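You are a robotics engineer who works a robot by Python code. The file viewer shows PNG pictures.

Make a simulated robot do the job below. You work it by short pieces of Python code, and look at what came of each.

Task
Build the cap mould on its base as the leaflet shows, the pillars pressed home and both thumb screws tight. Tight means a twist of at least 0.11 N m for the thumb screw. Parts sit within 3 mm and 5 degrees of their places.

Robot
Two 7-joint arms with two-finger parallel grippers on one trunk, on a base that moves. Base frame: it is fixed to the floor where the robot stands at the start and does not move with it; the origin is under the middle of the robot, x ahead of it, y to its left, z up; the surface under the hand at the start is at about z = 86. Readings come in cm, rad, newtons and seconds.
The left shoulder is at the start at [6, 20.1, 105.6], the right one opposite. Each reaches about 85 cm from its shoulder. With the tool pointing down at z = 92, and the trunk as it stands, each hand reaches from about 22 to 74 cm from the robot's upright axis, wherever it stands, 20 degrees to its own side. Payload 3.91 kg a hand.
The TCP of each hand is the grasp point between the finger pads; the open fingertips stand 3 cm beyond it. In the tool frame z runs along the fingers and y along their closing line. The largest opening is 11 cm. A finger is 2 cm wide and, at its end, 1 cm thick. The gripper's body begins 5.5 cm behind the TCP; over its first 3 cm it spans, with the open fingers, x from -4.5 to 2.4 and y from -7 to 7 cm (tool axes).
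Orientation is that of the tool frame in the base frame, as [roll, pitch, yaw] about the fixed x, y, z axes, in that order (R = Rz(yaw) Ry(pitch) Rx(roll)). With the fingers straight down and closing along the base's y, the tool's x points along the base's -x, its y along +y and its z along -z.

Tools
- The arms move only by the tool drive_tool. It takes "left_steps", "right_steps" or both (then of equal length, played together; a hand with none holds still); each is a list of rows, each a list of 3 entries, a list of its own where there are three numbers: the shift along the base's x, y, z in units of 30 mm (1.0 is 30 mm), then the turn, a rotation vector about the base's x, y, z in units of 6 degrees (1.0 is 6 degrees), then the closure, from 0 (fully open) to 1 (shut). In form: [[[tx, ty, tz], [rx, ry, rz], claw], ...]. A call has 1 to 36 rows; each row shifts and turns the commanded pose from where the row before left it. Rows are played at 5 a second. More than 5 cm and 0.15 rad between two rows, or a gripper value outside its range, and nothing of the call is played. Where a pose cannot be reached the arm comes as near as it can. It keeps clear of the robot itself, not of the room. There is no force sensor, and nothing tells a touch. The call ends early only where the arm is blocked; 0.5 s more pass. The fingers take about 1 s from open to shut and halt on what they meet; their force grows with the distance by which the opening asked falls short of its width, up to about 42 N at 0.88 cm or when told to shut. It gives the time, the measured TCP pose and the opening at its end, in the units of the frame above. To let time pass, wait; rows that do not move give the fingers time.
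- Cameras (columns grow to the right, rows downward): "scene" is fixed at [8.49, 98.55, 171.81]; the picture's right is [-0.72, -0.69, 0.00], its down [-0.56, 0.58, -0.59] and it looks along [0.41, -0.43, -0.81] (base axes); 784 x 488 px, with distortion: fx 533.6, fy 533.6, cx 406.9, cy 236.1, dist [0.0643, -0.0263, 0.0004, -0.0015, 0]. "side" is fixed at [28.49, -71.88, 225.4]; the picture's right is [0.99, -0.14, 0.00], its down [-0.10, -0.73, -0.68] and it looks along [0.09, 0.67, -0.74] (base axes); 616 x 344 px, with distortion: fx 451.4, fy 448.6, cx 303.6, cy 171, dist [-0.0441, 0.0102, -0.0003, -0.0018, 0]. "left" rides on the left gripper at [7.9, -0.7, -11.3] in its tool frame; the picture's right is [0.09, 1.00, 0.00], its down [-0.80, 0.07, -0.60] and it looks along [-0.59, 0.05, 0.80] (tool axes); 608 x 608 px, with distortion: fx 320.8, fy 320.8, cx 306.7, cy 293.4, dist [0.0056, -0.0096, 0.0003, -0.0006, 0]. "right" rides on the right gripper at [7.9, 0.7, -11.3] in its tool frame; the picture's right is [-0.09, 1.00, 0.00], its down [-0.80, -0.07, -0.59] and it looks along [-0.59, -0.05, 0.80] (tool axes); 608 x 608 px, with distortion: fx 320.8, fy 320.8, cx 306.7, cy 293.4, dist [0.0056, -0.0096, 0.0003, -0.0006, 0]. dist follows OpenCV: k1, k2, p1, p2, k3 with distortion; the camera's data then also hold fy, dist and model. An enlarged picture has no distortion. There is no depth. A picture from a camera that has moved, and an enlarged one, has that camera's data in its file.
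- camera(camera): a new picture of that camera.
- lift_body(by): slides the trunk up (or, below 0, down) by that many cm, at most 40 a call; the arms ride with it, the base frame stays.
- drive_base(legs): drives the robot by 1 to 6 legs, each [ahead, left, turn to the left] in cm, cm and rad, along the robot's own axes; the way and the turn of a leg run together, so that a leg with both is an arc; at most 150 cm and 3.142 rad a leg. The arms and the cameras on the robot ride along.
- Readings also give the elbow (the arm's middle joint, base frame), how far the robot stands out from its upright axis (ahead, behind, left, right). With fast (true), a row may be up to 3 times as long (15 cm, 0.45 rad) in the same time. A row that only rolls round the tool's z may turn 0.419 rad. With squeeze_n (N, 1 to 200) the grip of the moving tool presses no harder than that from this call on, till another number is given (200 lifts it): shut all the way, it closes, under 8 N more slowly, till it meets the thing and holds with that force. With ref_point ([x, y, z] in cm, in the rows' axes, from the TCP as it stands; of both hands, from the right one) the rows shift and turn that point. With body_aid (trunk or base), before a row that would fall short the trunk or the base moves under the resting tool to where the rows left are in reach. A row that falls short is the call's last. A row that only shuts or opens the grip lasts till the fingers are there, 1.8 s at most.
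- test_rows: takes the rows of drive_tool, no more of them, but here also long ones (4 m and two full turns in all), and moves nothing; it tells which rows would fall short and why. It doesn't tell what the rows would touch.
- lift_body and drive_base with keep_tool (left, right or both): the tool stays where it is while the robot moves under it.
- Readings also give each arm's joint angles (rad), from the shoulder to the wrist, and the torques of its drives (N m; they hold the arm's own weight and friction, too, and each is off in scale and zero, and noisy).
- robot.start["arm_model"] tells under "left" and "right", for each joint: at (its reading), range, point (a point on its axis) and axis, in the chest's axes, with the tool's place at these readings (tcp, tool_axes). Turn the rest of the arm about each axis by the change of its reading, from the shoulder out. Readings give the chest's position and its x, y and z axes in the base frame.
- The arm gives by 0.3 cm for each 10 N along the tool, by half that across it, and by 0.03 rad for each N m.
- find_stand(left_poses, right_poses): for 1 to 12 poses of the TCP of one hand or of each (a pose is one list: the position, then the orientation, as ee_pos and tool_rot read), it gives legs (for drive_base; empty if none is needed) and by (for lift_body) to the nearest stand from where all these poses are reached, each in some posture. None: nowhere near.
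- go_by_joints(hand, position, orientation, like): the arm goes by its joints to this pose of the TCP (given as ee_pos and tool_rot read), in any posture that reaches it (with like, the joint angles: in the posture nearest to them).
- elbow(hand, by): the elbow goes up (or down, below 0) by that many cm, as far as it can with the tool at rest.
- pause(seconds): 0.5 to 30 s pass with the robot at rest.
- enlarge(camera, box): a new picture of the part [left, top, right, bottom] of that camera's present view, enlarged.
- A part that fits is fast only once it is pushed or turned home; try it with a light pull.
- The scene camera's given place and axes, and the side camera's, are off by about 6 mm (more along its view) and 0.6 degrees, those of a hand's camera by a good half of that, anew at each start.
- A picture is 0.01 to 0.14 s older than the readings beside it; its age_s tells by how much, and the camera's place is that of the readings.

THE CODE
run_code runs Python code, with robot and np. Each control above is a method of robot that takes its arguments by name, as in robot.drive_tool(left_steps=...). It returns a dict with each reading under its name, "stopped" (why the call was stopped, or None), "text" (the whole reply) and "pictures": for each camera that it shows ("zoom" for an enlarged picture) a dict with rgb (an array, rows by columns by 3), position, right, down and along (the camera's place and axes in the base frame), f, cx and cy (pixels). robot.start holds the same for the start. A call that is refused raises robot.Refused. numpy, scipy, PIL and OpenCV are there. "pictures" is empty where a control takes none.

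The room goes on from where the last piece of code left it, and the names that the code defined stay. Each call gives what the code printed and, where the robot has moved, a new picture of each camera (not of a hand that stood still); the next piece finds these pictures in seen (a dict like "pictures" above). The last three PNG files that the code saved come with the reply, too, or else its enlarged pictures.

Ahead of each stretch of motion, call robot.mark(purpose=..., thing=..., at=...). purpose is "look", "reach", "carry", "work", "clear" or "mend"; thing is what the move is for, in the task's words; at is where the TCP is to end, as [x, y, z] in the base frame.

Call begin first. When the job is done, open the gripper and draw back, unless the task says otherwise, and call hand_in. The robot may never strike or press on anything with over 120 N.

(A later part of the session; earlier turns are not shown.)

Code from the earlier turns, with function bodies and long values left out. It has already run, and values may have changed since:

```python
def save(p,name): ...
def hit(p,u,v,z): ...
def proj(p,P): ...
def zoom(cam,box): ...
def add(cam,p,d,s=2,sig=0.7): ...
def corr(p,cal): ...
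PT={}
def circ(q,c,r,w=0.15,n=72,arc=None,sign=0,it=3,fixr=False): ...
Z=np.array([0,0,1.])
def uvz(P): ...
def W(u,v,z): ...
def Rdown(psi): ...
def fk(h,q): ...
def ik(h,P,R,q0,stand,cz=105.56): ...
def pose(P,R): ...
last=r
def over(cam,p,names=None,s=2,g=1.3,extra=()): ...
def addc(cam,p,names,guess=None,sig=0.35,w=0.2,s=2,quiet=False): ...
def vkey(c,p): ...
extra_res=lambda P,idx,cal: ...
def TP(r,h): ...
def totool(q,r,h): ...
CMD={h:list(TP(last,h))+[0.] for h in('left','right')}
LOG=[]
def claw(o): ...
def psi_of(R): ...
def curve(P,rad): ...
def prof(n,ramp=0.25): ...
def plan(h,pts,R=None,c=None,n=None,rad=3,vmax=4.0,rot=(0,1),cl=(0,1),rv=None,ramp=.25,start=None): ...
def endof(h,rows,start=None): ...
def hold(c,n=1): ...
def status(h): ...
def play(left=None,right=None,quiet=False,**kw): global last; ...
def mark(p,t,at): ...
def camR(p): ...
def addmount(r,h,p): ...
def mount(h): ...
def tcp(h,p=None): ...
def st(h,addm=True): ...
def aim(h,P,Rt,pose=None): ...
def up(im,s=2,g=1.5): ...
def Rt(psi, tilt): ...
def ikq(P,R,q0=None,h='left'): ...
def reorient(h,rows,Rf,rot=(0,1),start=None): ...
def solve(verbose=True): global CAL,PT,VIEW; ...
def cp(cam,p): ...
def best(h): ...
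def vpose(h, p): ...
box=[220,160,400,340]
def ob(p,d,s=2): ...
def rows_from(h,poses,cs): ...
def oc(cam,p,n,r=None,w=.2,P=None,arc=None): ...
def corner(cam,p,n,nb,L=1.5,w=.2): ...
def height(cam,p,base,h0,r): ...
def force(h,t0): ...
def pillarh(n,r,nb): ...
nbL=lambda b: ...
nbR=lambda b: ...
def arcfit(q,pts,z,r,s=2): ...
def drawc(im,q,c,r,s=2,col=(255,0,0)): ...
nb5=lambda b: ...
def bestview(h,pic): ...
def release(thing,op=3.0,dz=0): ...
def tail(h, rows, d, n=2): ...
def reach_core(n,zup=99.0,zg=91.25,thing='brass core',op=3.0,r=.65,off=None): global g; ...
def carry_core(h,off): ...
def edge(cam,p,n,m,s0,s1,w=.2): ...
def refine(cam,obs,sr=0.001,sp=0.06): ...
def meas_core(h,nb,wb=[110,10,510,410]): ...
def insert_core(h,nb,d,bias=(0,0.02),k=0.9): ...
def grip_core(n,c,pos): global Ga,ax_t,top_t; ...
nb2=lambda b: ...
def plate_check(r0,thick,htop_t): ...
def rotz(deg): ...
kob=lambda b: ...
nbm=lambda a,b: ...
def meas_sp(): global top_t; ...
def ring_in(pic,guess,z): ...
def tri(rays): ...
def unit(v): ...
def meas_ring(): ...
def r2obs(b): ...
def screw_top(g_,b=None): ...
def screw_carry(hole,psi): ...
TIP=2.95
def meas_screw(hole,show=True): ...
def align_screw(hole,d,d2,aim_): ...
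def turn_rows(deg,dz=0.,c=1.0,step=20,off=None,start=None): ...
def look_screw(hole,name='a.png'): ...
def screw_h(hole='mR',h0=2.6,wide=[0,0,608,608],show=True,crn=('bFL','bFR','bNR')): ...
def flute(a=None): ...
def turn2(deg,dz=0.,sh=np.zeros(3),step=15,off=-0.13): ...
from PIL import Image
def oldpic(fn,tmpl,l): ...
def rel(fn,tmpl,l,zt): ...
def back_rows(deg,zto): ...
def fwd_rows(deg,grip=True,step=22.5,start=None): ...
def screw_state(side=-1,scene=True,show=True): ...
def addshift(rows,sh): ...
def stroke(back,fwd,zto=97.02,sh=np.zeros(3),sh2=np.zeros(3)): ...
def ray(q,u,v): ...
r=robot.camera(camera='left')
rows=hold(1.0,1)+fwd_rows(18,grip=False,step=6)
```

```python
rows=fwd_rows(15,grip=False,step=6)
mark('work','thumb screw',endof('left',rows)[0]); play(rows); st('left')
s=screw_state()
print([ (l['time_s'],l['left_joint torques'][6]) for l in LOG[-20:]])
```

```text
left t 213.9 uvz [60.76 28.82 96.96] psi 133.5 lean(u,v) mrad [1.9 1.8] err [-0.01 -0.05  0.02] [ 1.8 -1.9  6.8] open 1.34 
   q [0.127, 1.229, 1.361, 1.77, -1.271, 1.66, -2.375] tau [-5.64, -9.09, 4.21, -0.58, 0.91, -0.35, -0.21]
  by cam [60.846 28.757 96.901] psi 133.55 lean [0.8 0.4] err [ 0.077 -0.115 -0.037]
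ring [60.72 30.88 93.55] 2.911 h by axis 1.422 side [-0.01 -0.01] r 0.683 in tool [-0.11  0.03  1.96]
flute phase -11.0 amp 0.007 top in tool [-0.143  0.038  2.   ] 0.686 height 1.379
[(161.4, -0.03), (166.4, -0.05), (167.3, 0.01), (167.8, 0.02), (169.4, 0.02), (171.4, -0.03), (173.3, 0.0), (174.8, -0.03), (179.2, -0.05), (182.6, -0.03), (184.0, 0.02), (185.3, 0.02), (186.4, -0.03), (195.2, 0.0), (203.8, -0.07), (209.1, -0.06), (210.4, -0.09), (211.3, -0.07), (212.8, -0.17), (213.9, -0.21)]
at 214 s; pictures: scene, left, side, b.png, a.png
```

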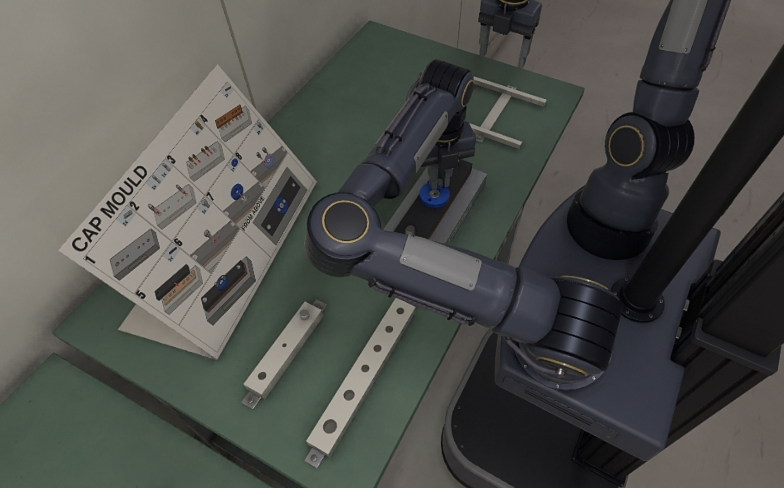

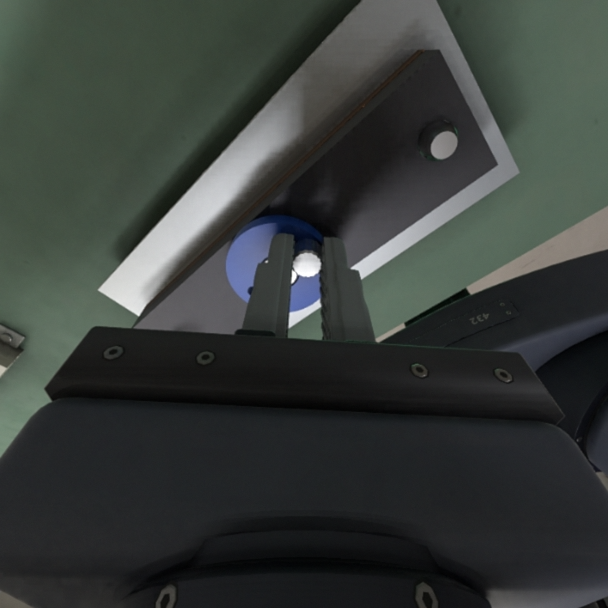

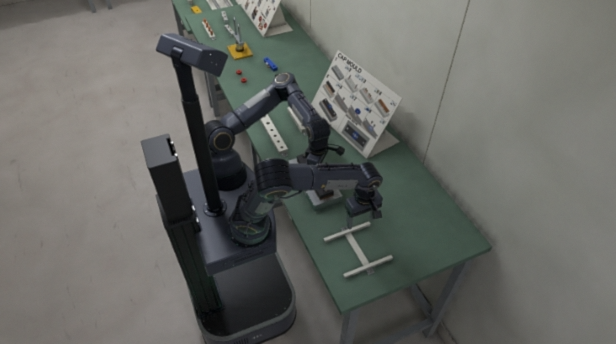

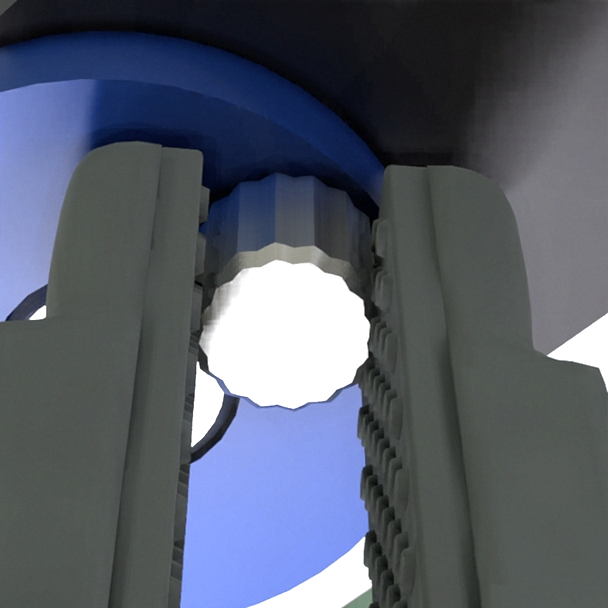

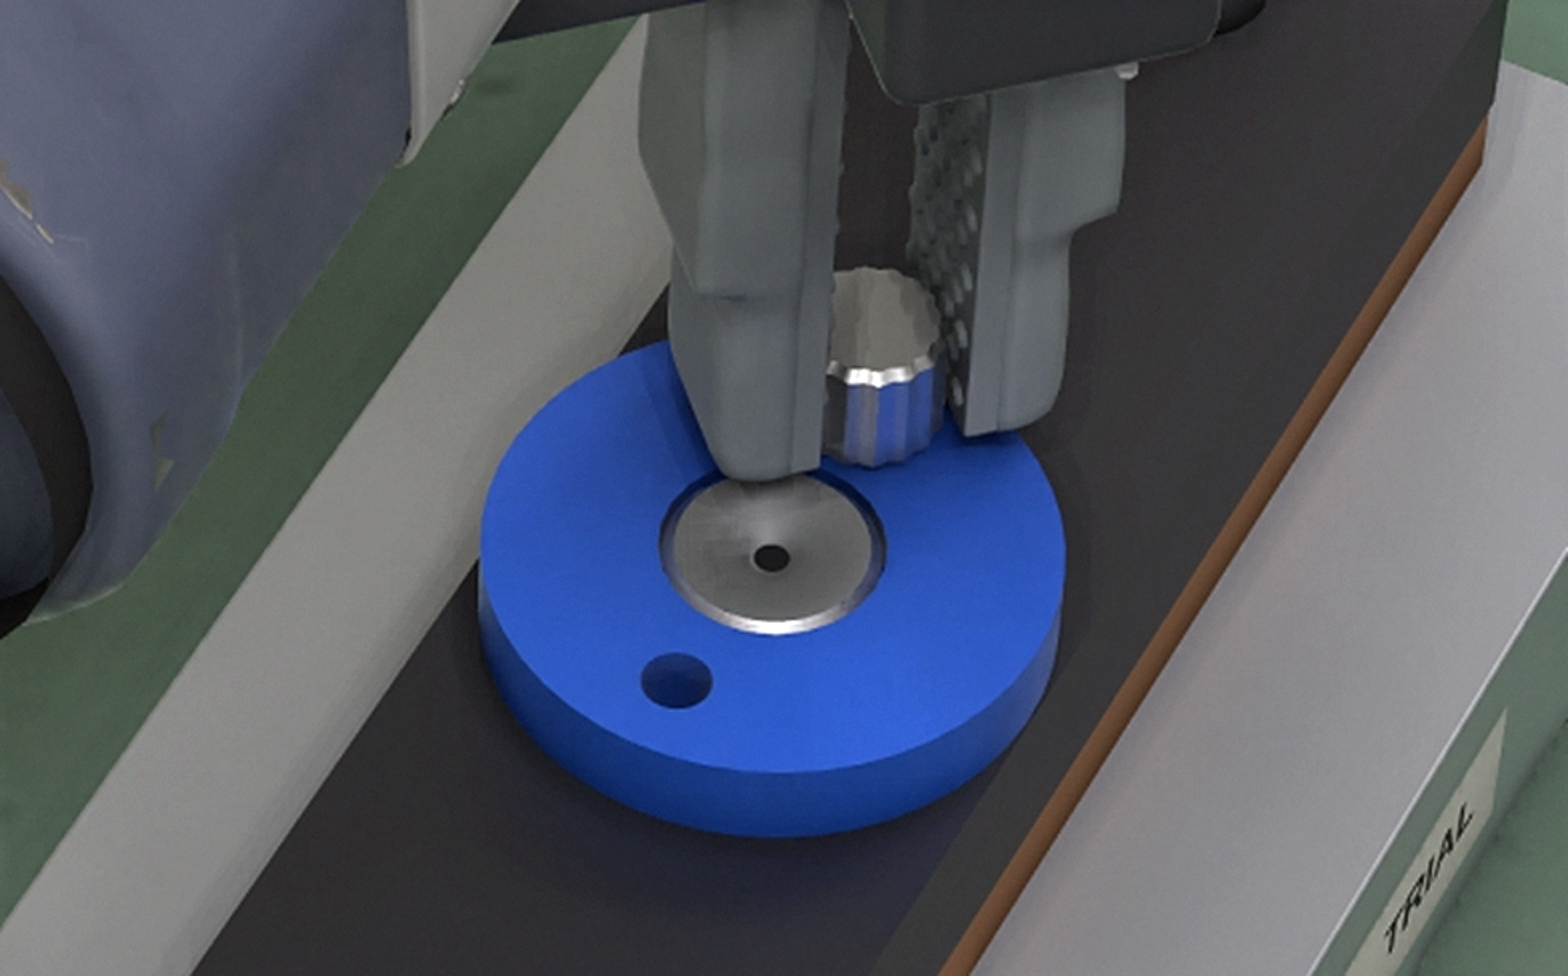

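```python
s=zoom('scene',[415,177,455,207]); q=cp('scene',s)
cR,rR,e=circ(q,PT['mC']+Z,2.9,w=.25,n=120); print('ring',uvz(cR).round(3),rR,e)
cg,rg,e=circ(q,PT['gL'],.353,w=.15); print('gL',uvz(cg).round(3),rg,e)
cb,rb,e=circ(q,cR,1.12,w=.05,n=120); print('bore',uvz(cb).round(3),rb,e)
cs,rs,e=circ(q,cR,.99,w=.05,n=120); print('sprue top',uvz(cs).round(3),rs,e)
ch,rh,e=circ(q,cR-.15*Z,.18,w=.12,n=60); print('sprue hole',uvz(ch).round(3),rh,e)
ct,rt,e=circ(q,W(60.69,28.9,94.95),.685,w=.08,n=100); print('top',uvz(ct).round(3),rt,e)
im=up(s['rgb'],2,1.8)
for c_,r_ in((cR,rR),(cg,rg),(cb,rb),(cs,rs),(ch,rh),(ct,rt)): drawc(im,q,c_,r_)
drawc(im,q,PT['mL'],.3,col=(0,255,0))
save(im,'a.png')
a=zoom('left',[215,255,275,315]); save(up(a['rgb'],1,2.2),'b.png')
# earlier scene picture
q0=cp('scene',zoom('scene',[405,165,465,215])); q0['rgb']=np.array(Image.open('pics/484_zoom.png').convert('RGB'))
for nm,c_,r_,w_ in(('ring',cR,2.9,.2),('gL',cg,.353,.1),('sprue',cs,.99,.05),('top',W(60.69,28.9,95.15),.685,.08)): print('before',nm,uvz(circ(q0,c_,r_,w=w_,n=120)[0]).round(3))
```

```text
ring [60.727 30.894 93.551] 2.8953921005311254 0.003443503825550698
gL [60.784 32.893 93.551] 0.35513162522094516 0.0021491203155351857
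bore [60.726 30.897 93.551] 1.1313435731280845 0.00397563003410506
sprue top [60.727 30.895 93.551] 0.9781215151885927 0.003784896542269711
sprue hole [60.716 30.921 93.401] 0.1776367823265388 0.0027383379922016754
top [60.71  28.908 94.95 ] 0.6912261487872581 0.01155791888168417
before ring [60.719 30.904 93.551]
before gL [60.755 32.902 93.551]
before sprue [60.745 30.904 93.551]
before top [60.702 28.881 95.15 ]
at 214 s; pictures: a.png, b.png
```

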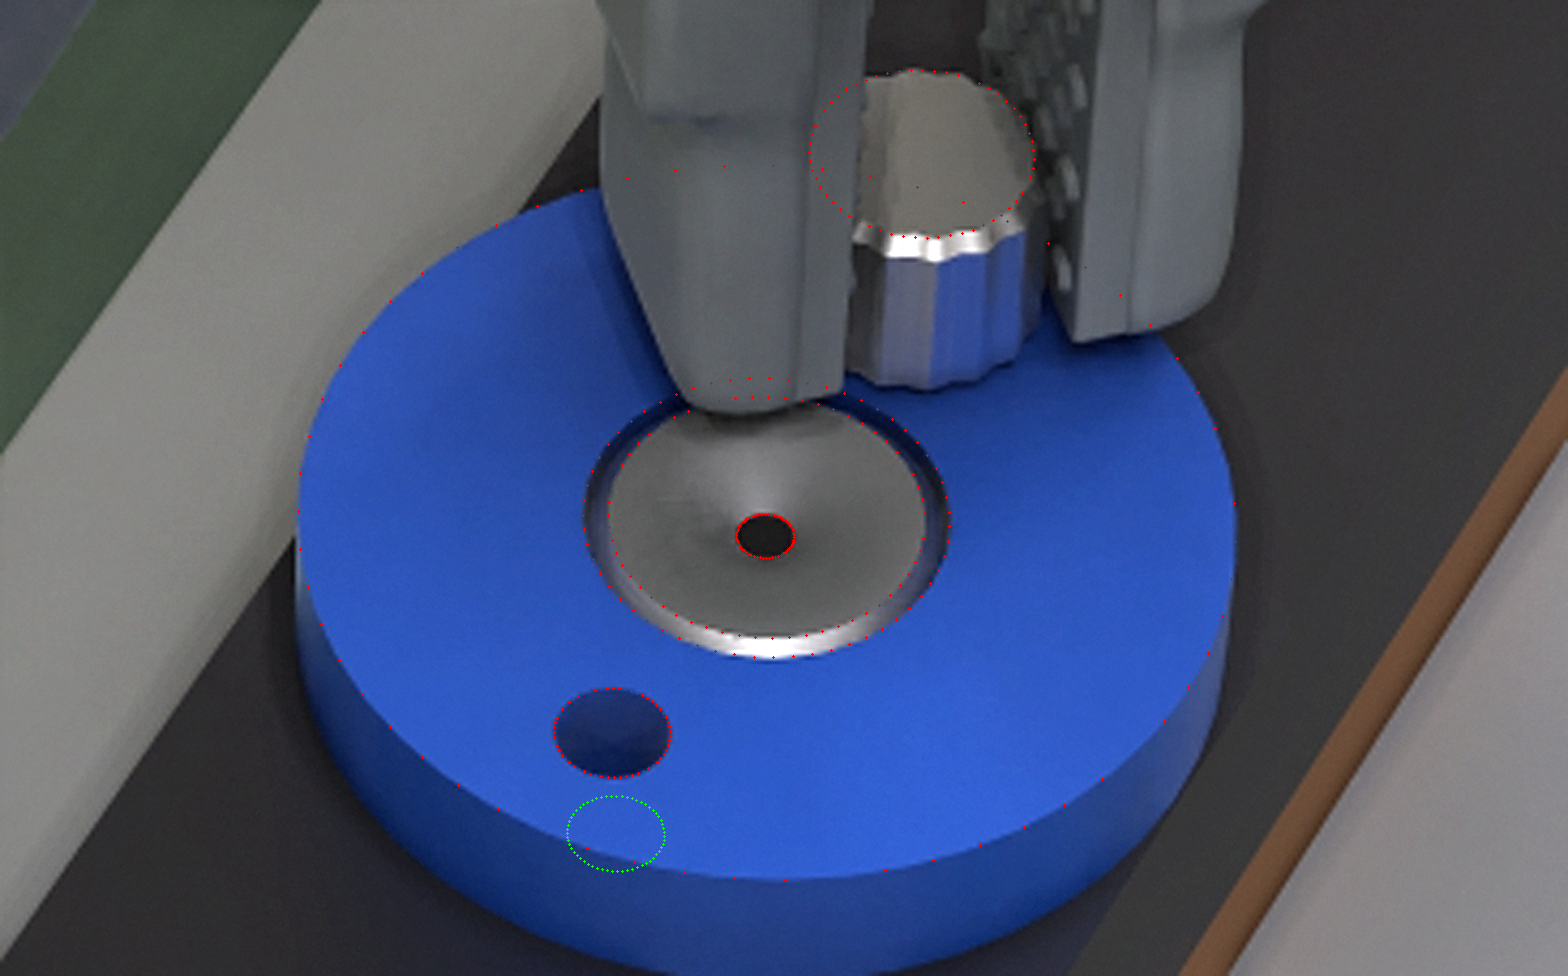

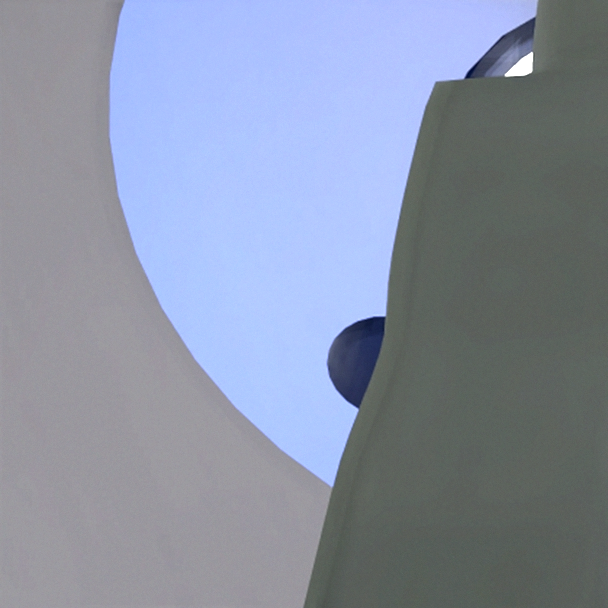

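```python
gLs=cg.copy()
p=CMD['left'][0]; psi0=psi_of(CMD['left'][1]); dpsi=(-102-psi0)%360; print(psi0,dpsi)
hv=PT['s1']+Z*(1.95+2.5)
r0=hold(claw(3.0))
s0_=endof('left',r0)
rows=plan('left',[p*[1,1,0]+[0,0,102.5],hv*[1,1,0]+[0,0,102.0],hv],rv=np.radians(dpsi)*Z,rad=[(3,7),(9,5)],vmax=3.6,rot=(.13,.97),start=s0_)
print(len(rows),robot.test_rows(left_steps=r0+rows)['text'])
e_=endof('left',r0+rows); print(uvz(e_[0]),psi_of(e_[1]))
P_=p.copy()
for r in rows: P_=P_+3*np.array(r[0]); print(uvz(P_).round(1),round(r[1][2]*6,1),end='; ')
```

```text
133.14999999999895 124.85000000000105
18 every row is in reach
[69.76  62.858 94.147] -102.00000000000004
[60.8 28.9 97.3] 0.0; [60.8 28.9 98.4] 0.0; [ 60.8  29.  100.2] 5.4; [ 61.3  30.8 101.8] 8.3; [ 62.1  33.9 102.4] 8.3; [ 62.9  37.1 102.4] 8.3; [ 63.8  40.3 102.3] 8.3; [ 64.6  43.4 102.3] 8.3; [ 65.5  46.6 102.2] 8.3; [ 66.3  49.8 102.2] 8.3; [ 67.1  52.9 102.1] 8.3; [ 68.   56.1 102. ] 8.3; [ 68.8  59.2 101.4] 8.3; [69.5 61.9 99.7] 8.3; [69.8 62.8 97.4] 8.3; [69.8 62.9 95.6] 8.3; [69.8 62.9 94.5] 8.3; [69.8 62.9 94.1] 3.8;
at 214 s; pictures: scene, side
```

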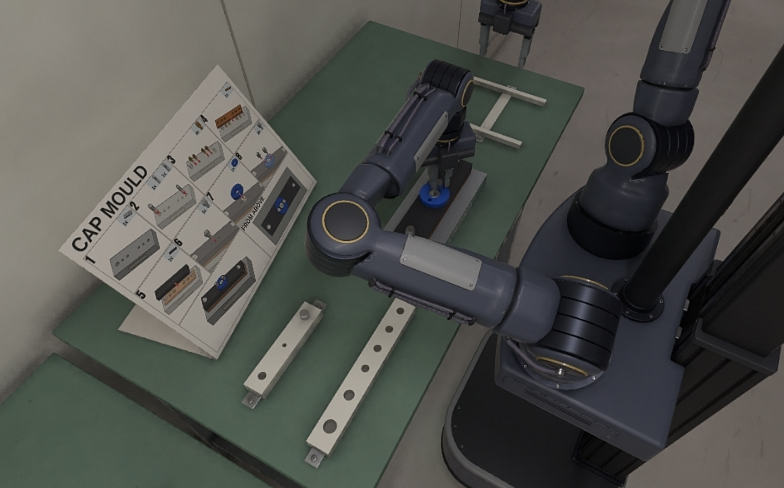

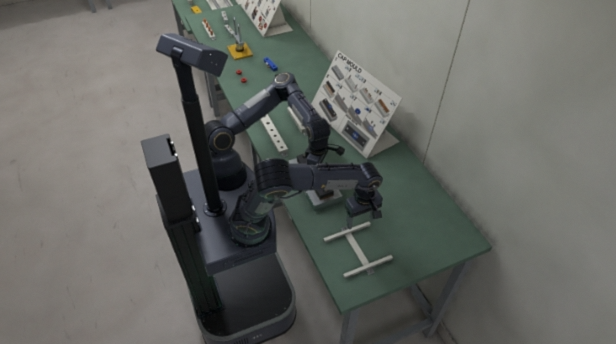

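```python
mark('clear','thumb screw',p); play(r0,quiet=True)
mark('reach','second thumb screw',hv); play(rows); st('left'); print(last['left_elbow'])
a=zoom('left',box); bestview('left',a); q=cp('left',a); pos,R=vpose('left',a)
c,rr,e=circ(q,PT['s1'],.685,w=.25,n=112); c,rr,e=circ(q,c,.685,w=.07,n=112); print('top',uvz(c),rr,e,'in tool',R.T@(c-pos),'rel',uvz(c-pos))
im=up(a['rgb'],1,1.5); drawc(im,q,c,rr,1); save(im,'b.png')
s=zoom('scene',[370,155,500,236]); save(up(s['rgb'],2,1.6),'a.png')
```

```text
left t 219.4 uvz [69.77 62.91 94.08] psi -102.2 lean(u,v) mrad [-4.1 -2.2] err [ 0.01  0.05 -0.07] [-2.2  4.1 -3.3] open 3.03 
   q [0.988, 0.895, 1.312, 1.705, -1.204, 1.473, -1.189] tau [-3.89, -11.62, 4.33, -2.04, 0.06, 0.13, 0.01]
  by cam [69.578 62.883 94.113] psi -102.13 lean [-3.6 -3.3] err [-0.182  0.025 -0.034]
[20.75, 89.36, 117.6]
top [69.763 62.768 89.697] 0.7038608856914522 0.012333386787779455 in tool [-0.093  0.127  4.399] rel [ 0.088 -0.13  -4.399]
at 219 s; pictures: scene, left, side, b.png, a.png
```

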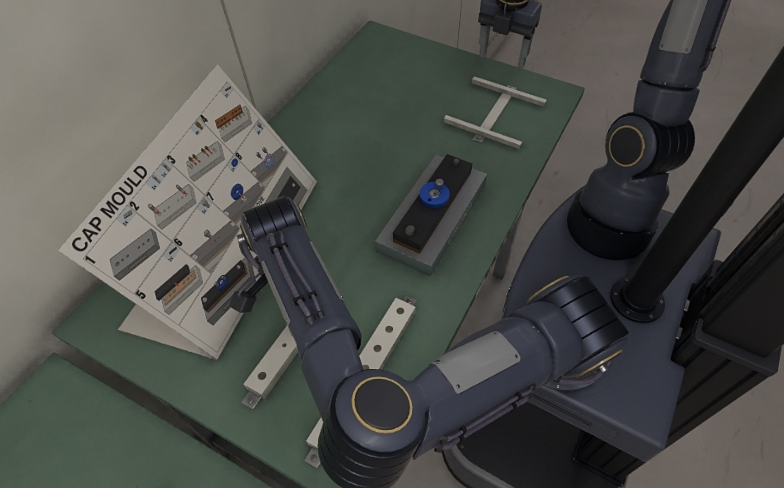

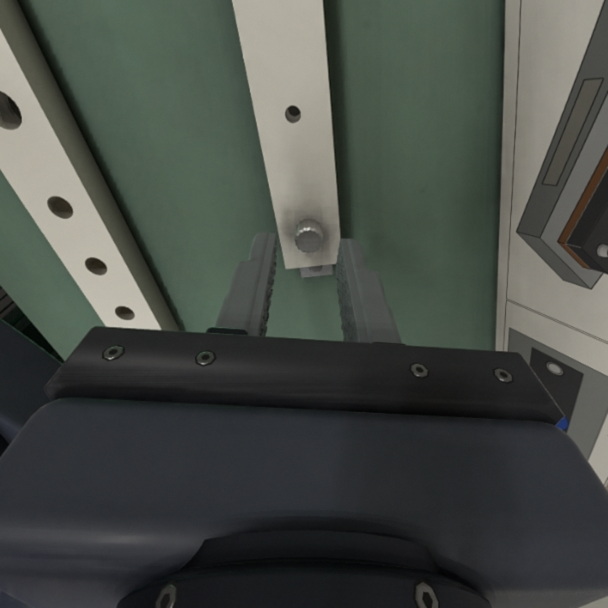

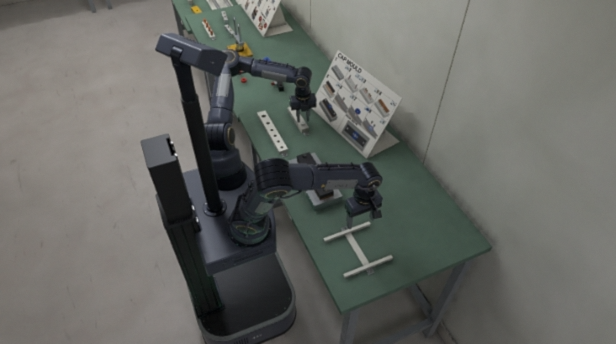

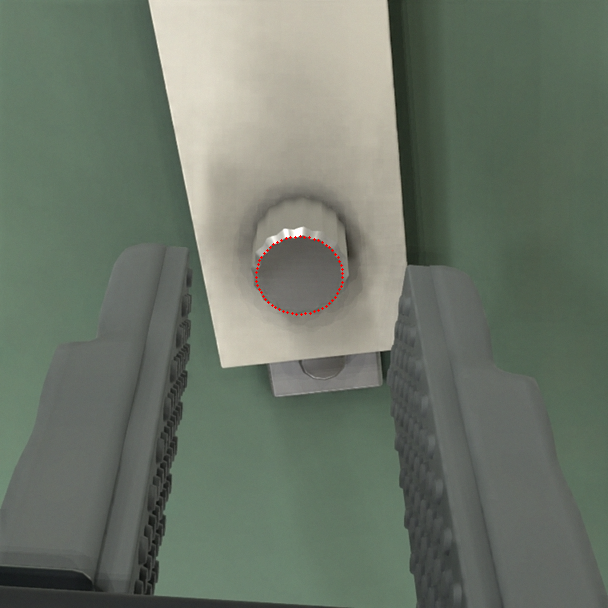

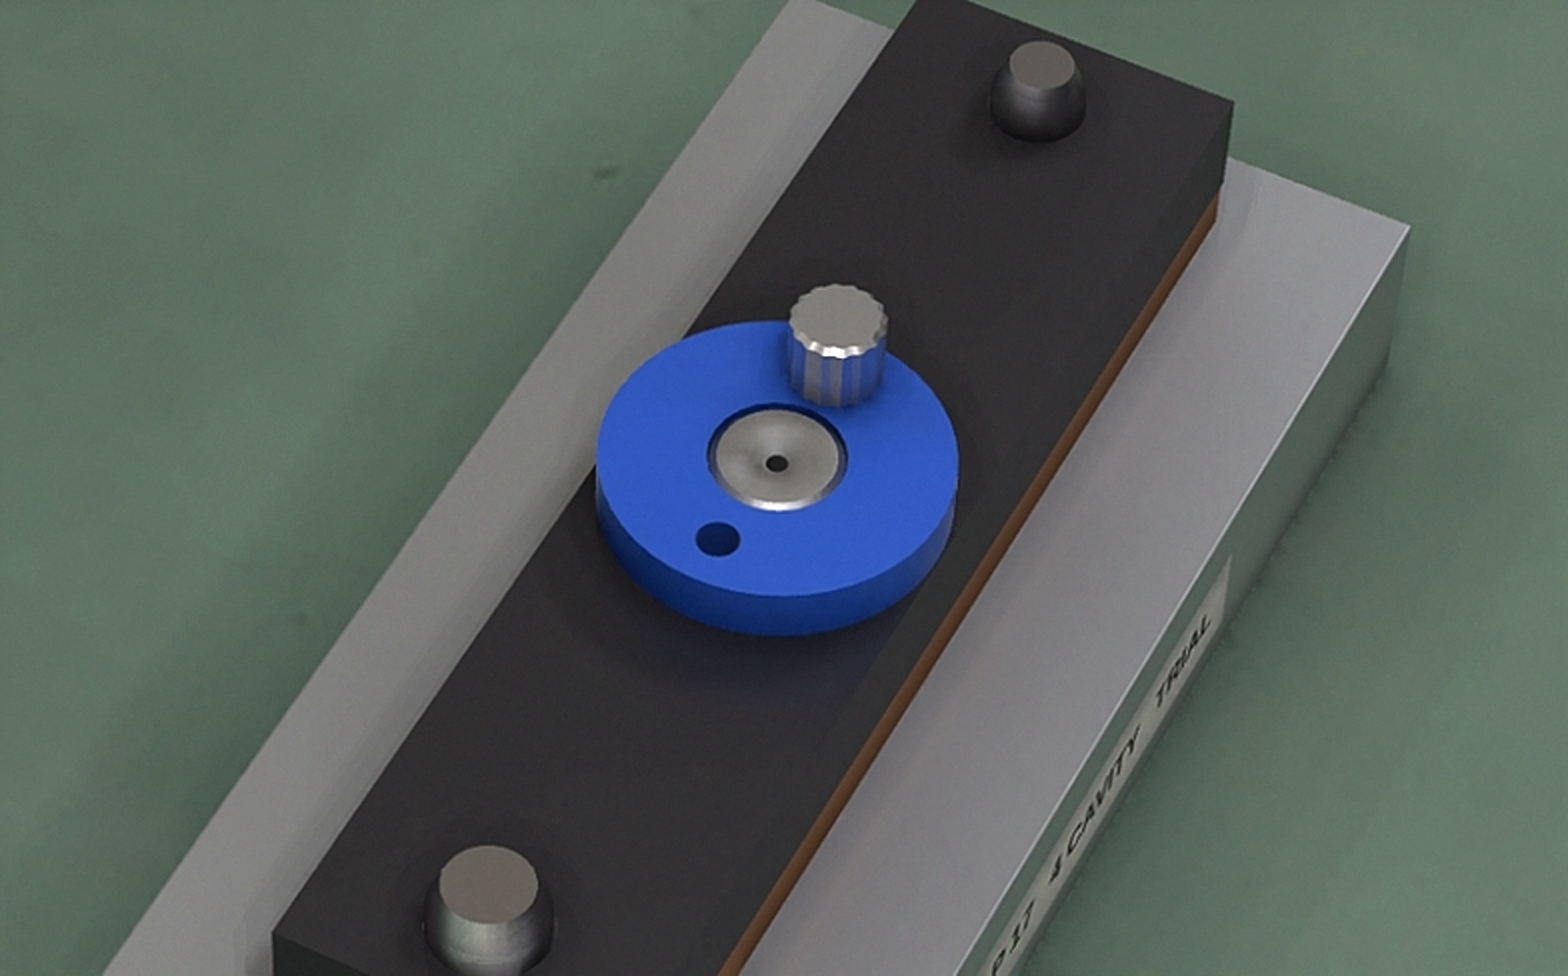

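```python
p=CMD['left'][0]; t=p+R@np.array([-0.05,0.10,0]); t[2]=p[2]-2.42
rows=plan('left',[t],n=4)+hold(1.0)
mark('reach','second thumb screw',t); play(rows,squeeze_n=20); st('left')
a=zoom('left',box); bestview('left',a); q=cp('left',a); pos,R=vpose('left',a)
c,rr,e=circ(q,PT['s1'],.685,w=.2,n=112); c,rr,e=circ(q,c,.685,w=.06,n=112); print('top',uvz(c),rr,e,'in tool',R.T@(c-pos),'rel',uvz(c-pos))
im=up(a['rgb'],2,1.5); drawc(im,q,c,rr,2); save(im,'b.png'); top_t=R.T@(c-pos); ax_t=R.T@(-Z); print(ax_t)
```

```text
left t 222.6 uvz [69.67 62.57 91.64] psi -102.2 lean(u,v) mrad [-3.7 -0.2] err [-0.18 -0.22 -0.09] [-0.2  3.7 -3.3] open 1.43 
   q [0.984, 0.944, 1.281, 1.726, -1.258, 1.44, -1.161] tau [-3.79, -10.86, 3.85, -1.5, 0.14, -0.09, 0.0]
  by cam [69.659 62.616 91.72 ] psi -102.24 lean [-3.  -1.9] err [-0.188 -0.172 -0.007]
top [69.698 62.751 89.697] 0.7070279264243509 0.013531354512091698 in tool [0.166 0.006 1.983] rel [ 0.035  0.159 -1.983]
[0.002 0.003 1.   ]
at 223 s; pictures: scene, left, side, b.png
```

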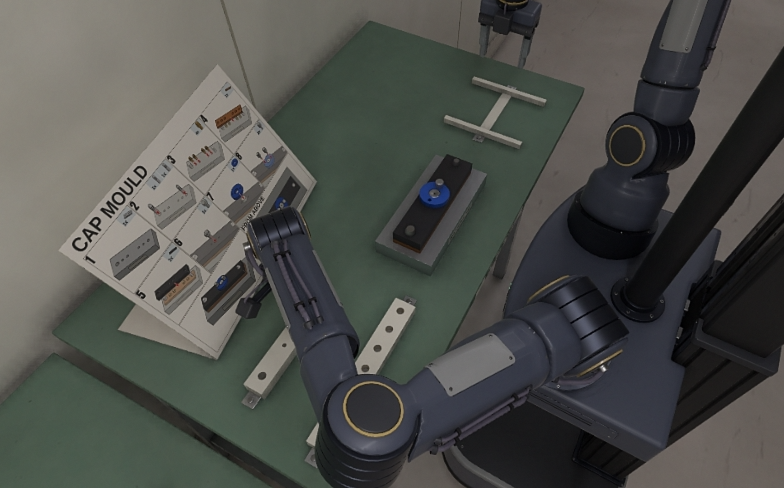

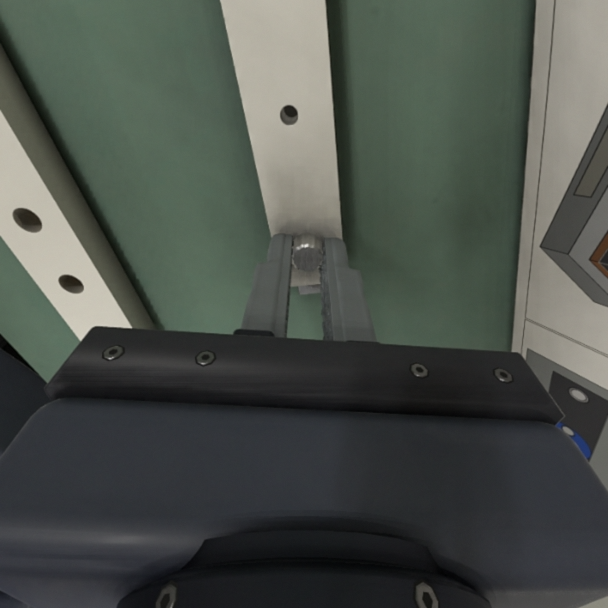

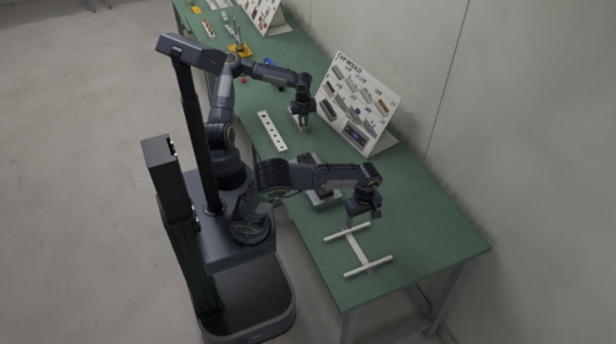

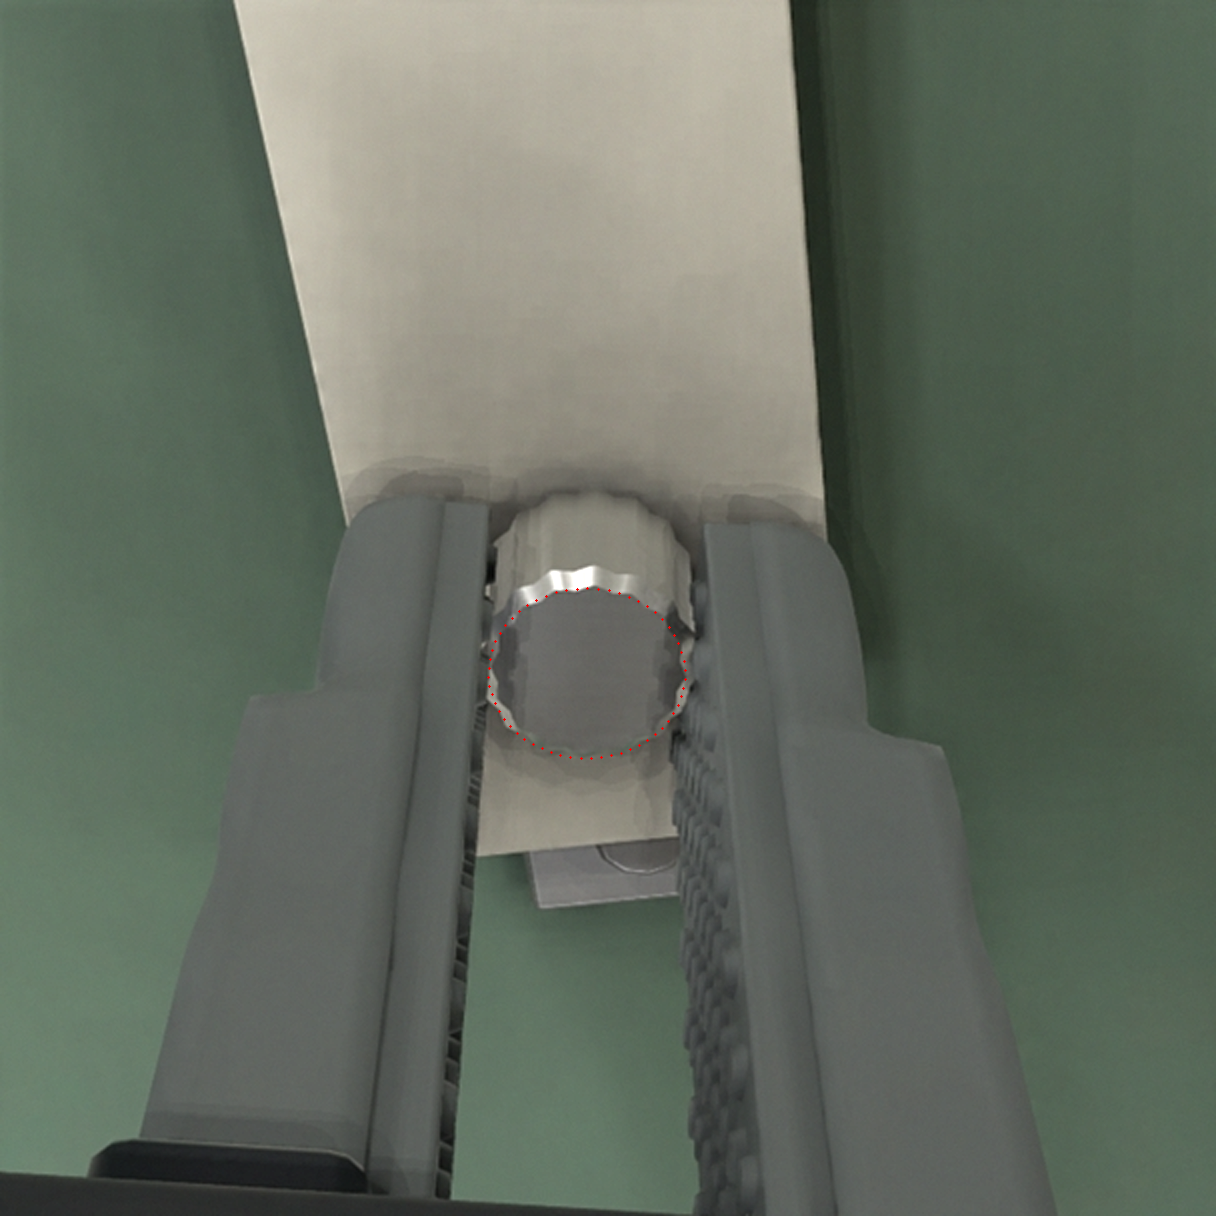

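```python
PT['gL']=W(60.77,32.88,93.55); top_t=np.array([0.21,0.01,1.92]); ax_t=np.array([0,0,1.])
hv=PT['gL']+Z*(0.6+3.0+top_t[2])-Rdown(78)@(top_t*[1,1,0]); t=hv-W(-0.12,-0.1,0.05); p=CMD['left'][0]
n=28
rows=plan('left',[p*[1,1,0]+[0,0,102.5],t*[1,1,0]+[0,0,102.5],t+[0,0,.5]],rad=[(7,9),(5,2.8)],n=n)
w=np.r_[0,0,0,0.4,0.8,np.ones(n-7),0.7,0.3]; w=w/w.sum()*180.15
for r,x in zip(rows,w): r[1]=[0.,0.,float(x/6)]
rows=tail('left',rows,-.5*Z); print(np.radians(w.max()))
P_=p.copy()
for r in rows: P_=P_+3*np.array(r[0]); print(uvz(P_).round(1),round(r[1][2]*6,1),end='; ')
tx=robot.test_rows(left_steps=rows)['text']; print(tx)
if tx.startswith('every') and np.radians(w.max())<0.149:
    mark('carry','second thumb screw',hv); play(rows); st('left'); print([l for l in last['text'].split('\n') if 'allow' in l])
    a=zoom('left',box); b=zoom('left',[110,0,510,400]); save(up(a['rgb'],2,1.8),'a.png'); save(up(b['rgb'],1,1.8),'b.png')
```

```text
0.13552632101154244
[69.8 62.8 91.9] 0.0; [69.8 62.8 92.3] 0.0; [69.8 62.8 93. ] 0.0; [69.8 62.8 93.9] 3.1; [69.8 62.8 95.2] 6.2; [69.8 62.7 96.7] 7.8; [69.7 62.3 98.4] 7.8; [ 69.4  61.4 100. ] 7.8; [ 69.   59.9 101.2] 7.8; [ 68.5  58.3 102. ] 7.8; [ 67.9  56.5 102.4] 7.8; [ 67.4  54.6 102.5] 7.8; [ 66.8  52.8 102.5] 7.8; [ 66.3  50.9 102.5] 7.8; [ 65.7  49.1 102.5] 7.8; [ 65.2  47.3 102.5] 7.8; [ 64.6  45.4 102.5] 7.8; [ 64.1  43.6 102.5] 7.8; [ 63.5  41.8 102.5] 7.8; [ 63.   39.9 102.5] 7.8; [ 62.4  38.1 102.5] 7.8; [ 61.9  36.4 102.4] 7.8; [ 61.5  35.  102.1] 7.8; [ 61.2  33.9 101.5] 7.8; [ 61.   33.4 100.7] 7.8; [ 61.   33.2 100.1] 7.8; [60.9 33.2 99.7] 5.4; [60.9 33.2 99.5] 2.3; [60.9 33.2 99.3] 0.0; [60.9 33.2 99. ] 0.0; every row is in reach
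left t 229.7 uvz [60.79 33.12 98.91] psi 78.0 lean(u,v) mrad [-4.8  4.1] err [-0.15 -0.07 -0.11] [ 4.1  4.9 -3.3] open 1.42 
   q [-0.08, 0.661, 0.731, 1.827, -0.737, 1.194, 2.545] tau [-3.35, -8.81, 2.75, -3.83, -0.09, -0.05, -0.02]
  by cam [60.894 33.091 99.126] psi 77.99 lean [-3.5  2.7] err [-0.049 -0.093  0.106]
["left joints allow a turn about the tool's z of: [5.934, -1.92]"]
at 230 s; pictures: scene, left, side, a.png, b.png
```

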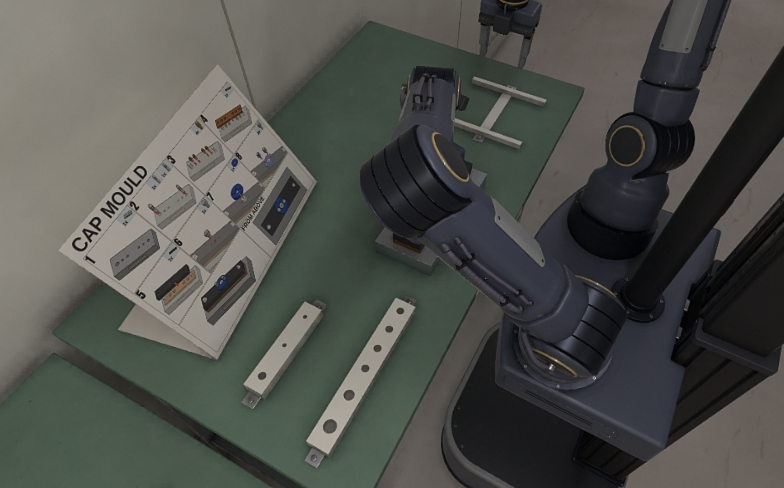

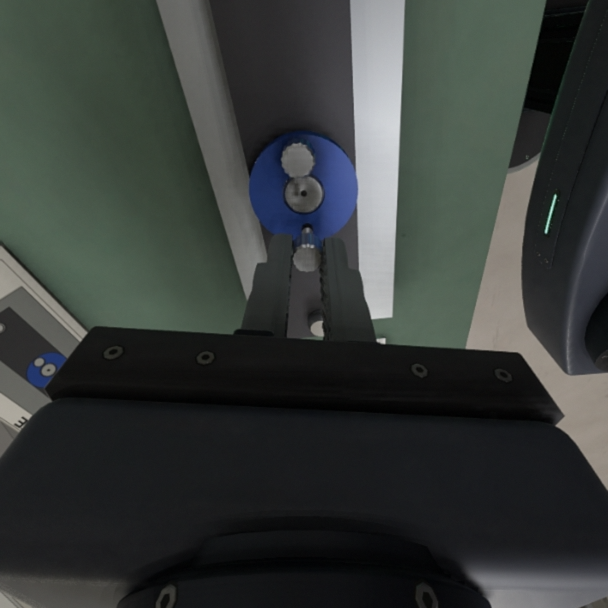

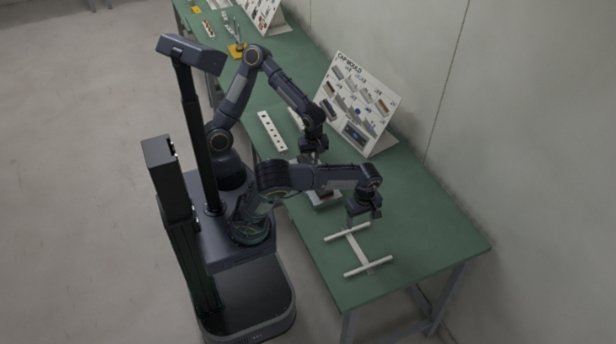

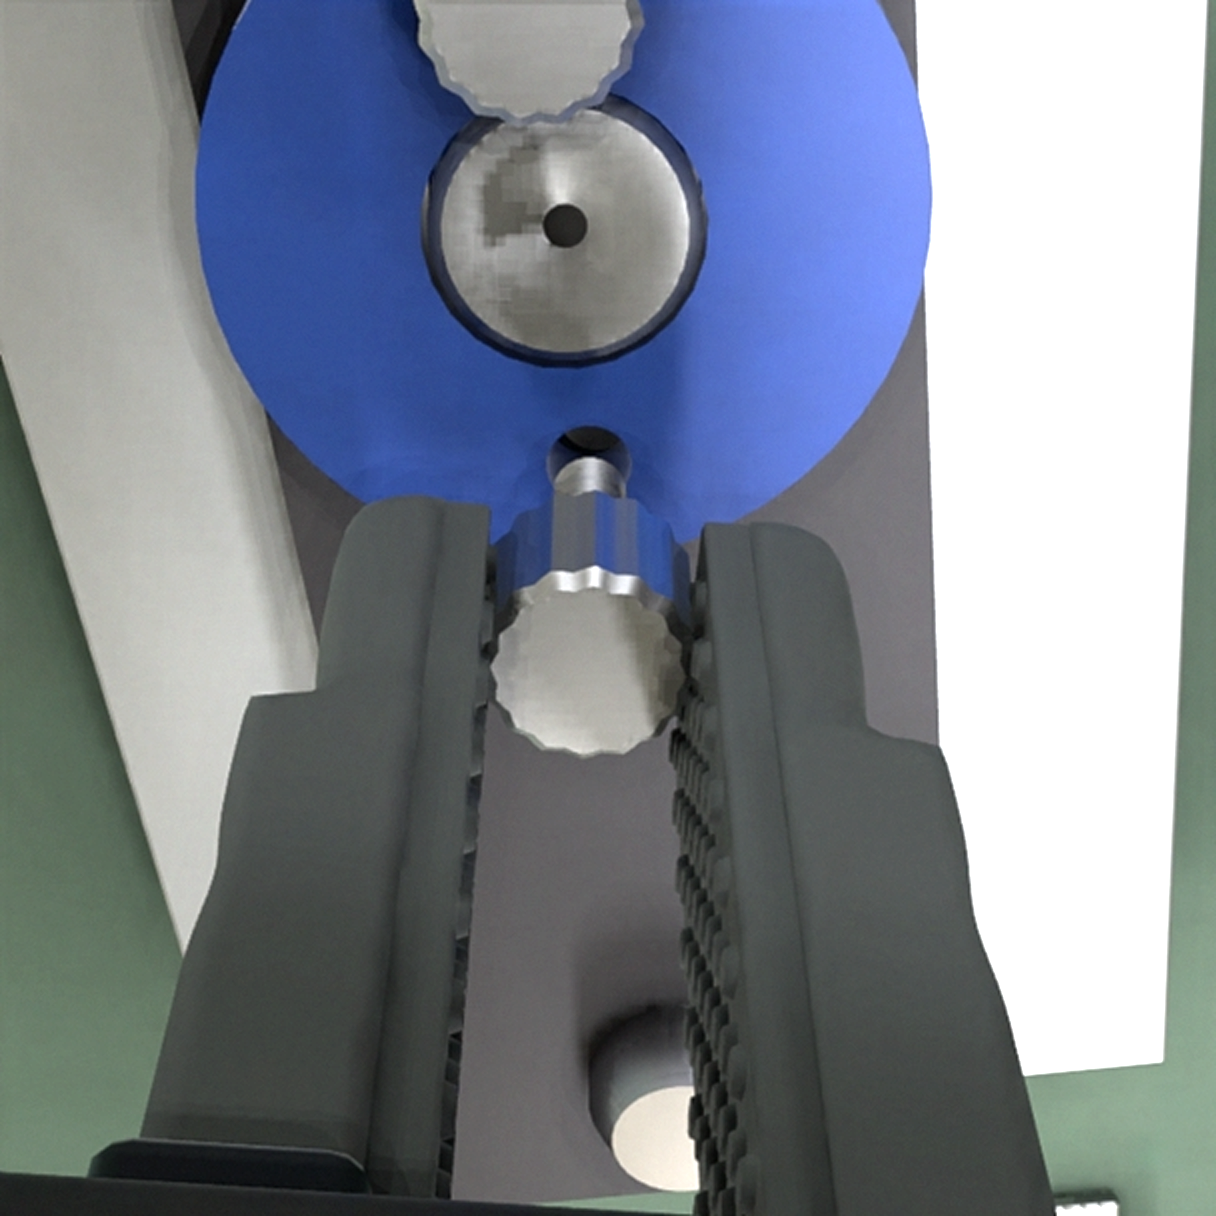

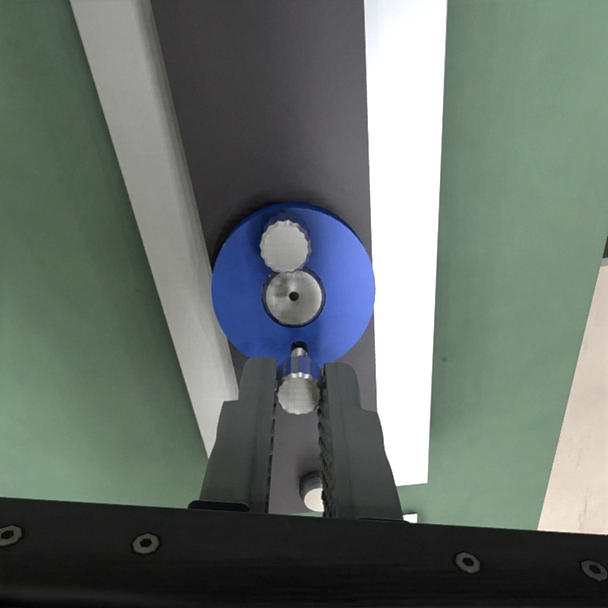

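```python
def meas2(show=True):
    a=zoom('left',[230,115,390,275]); bestview('left',a); q=cp('left',a); pos,R=vpose('left',a)
    c2,r2,e2=circ(q,W(60.72,30.88,93.55),2.9,w=.25,n=160); c2,r2,e2=circ(q,c2,r2,w=.06,n=160)
    o=q['position']; k=2.897/r2; print('ring',uvz(c2).round(3),round(r2,4),'depth says ring is lower by',round((k-1)*(o[2]-c2[2]),3))
    z=zoom('left',[270,205,345,280]); q=cp('left',z); am=np.degrees(np.arctan2(R[1,0],R[0,0]))
    hc,hr,e3=circ(q,c2+W(.057,2.0,0),.354,w=.08,arc=(am-100,am+100),fixr=True)
    c,rr,e=circ(q,pos+R@top_t,.683,w=.08,n=112); ft=c+TIP*R@ax_t
    f_,_,e2=circ(q,ft,.29,w=.1,arc=(am-70,am+70),fixr=True)
    print('hole-ring',uvz(hc-c2).round(3),round(e3,3),'top in tool',(R.T@(c-pos)).round(3),round(rr,4),'foot',uvz(ft-hc).round(3),'seen',uvz(f_-hc).round(3),round(e2,3))
    if show:
        im=up(z['rgb'],2,2.2); drawc(im,q,f_,.29,2); drawc(im,q,hc,.354,2,col=(0,255,0)); drawc(im,q,hc-Z,.354,2,col=(0,255,255)); drawc(im,q,c,rr,2); save(im,'a.png')
    return uvz(ft-hc),uvz(f_-hc)
d,d2=meas2()
z=zoom('left',[290,215,325,250]); save(up(z['rgb'],1,3.0),'b.png')
```

```text
ring [60.712 30.945 93.55 ] 2.917 depth says ring is lower by -0.116
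hole-ring [0.049 2.013 0.   ] 0.001 top in tool [0.218 0.013 1.92 ] 0.6836 foot [ 0.004 -0.047  0.598] seen [-0.006 -0.053  0.598] 0.002
at 230 s; pictures: a.png, b.png
```

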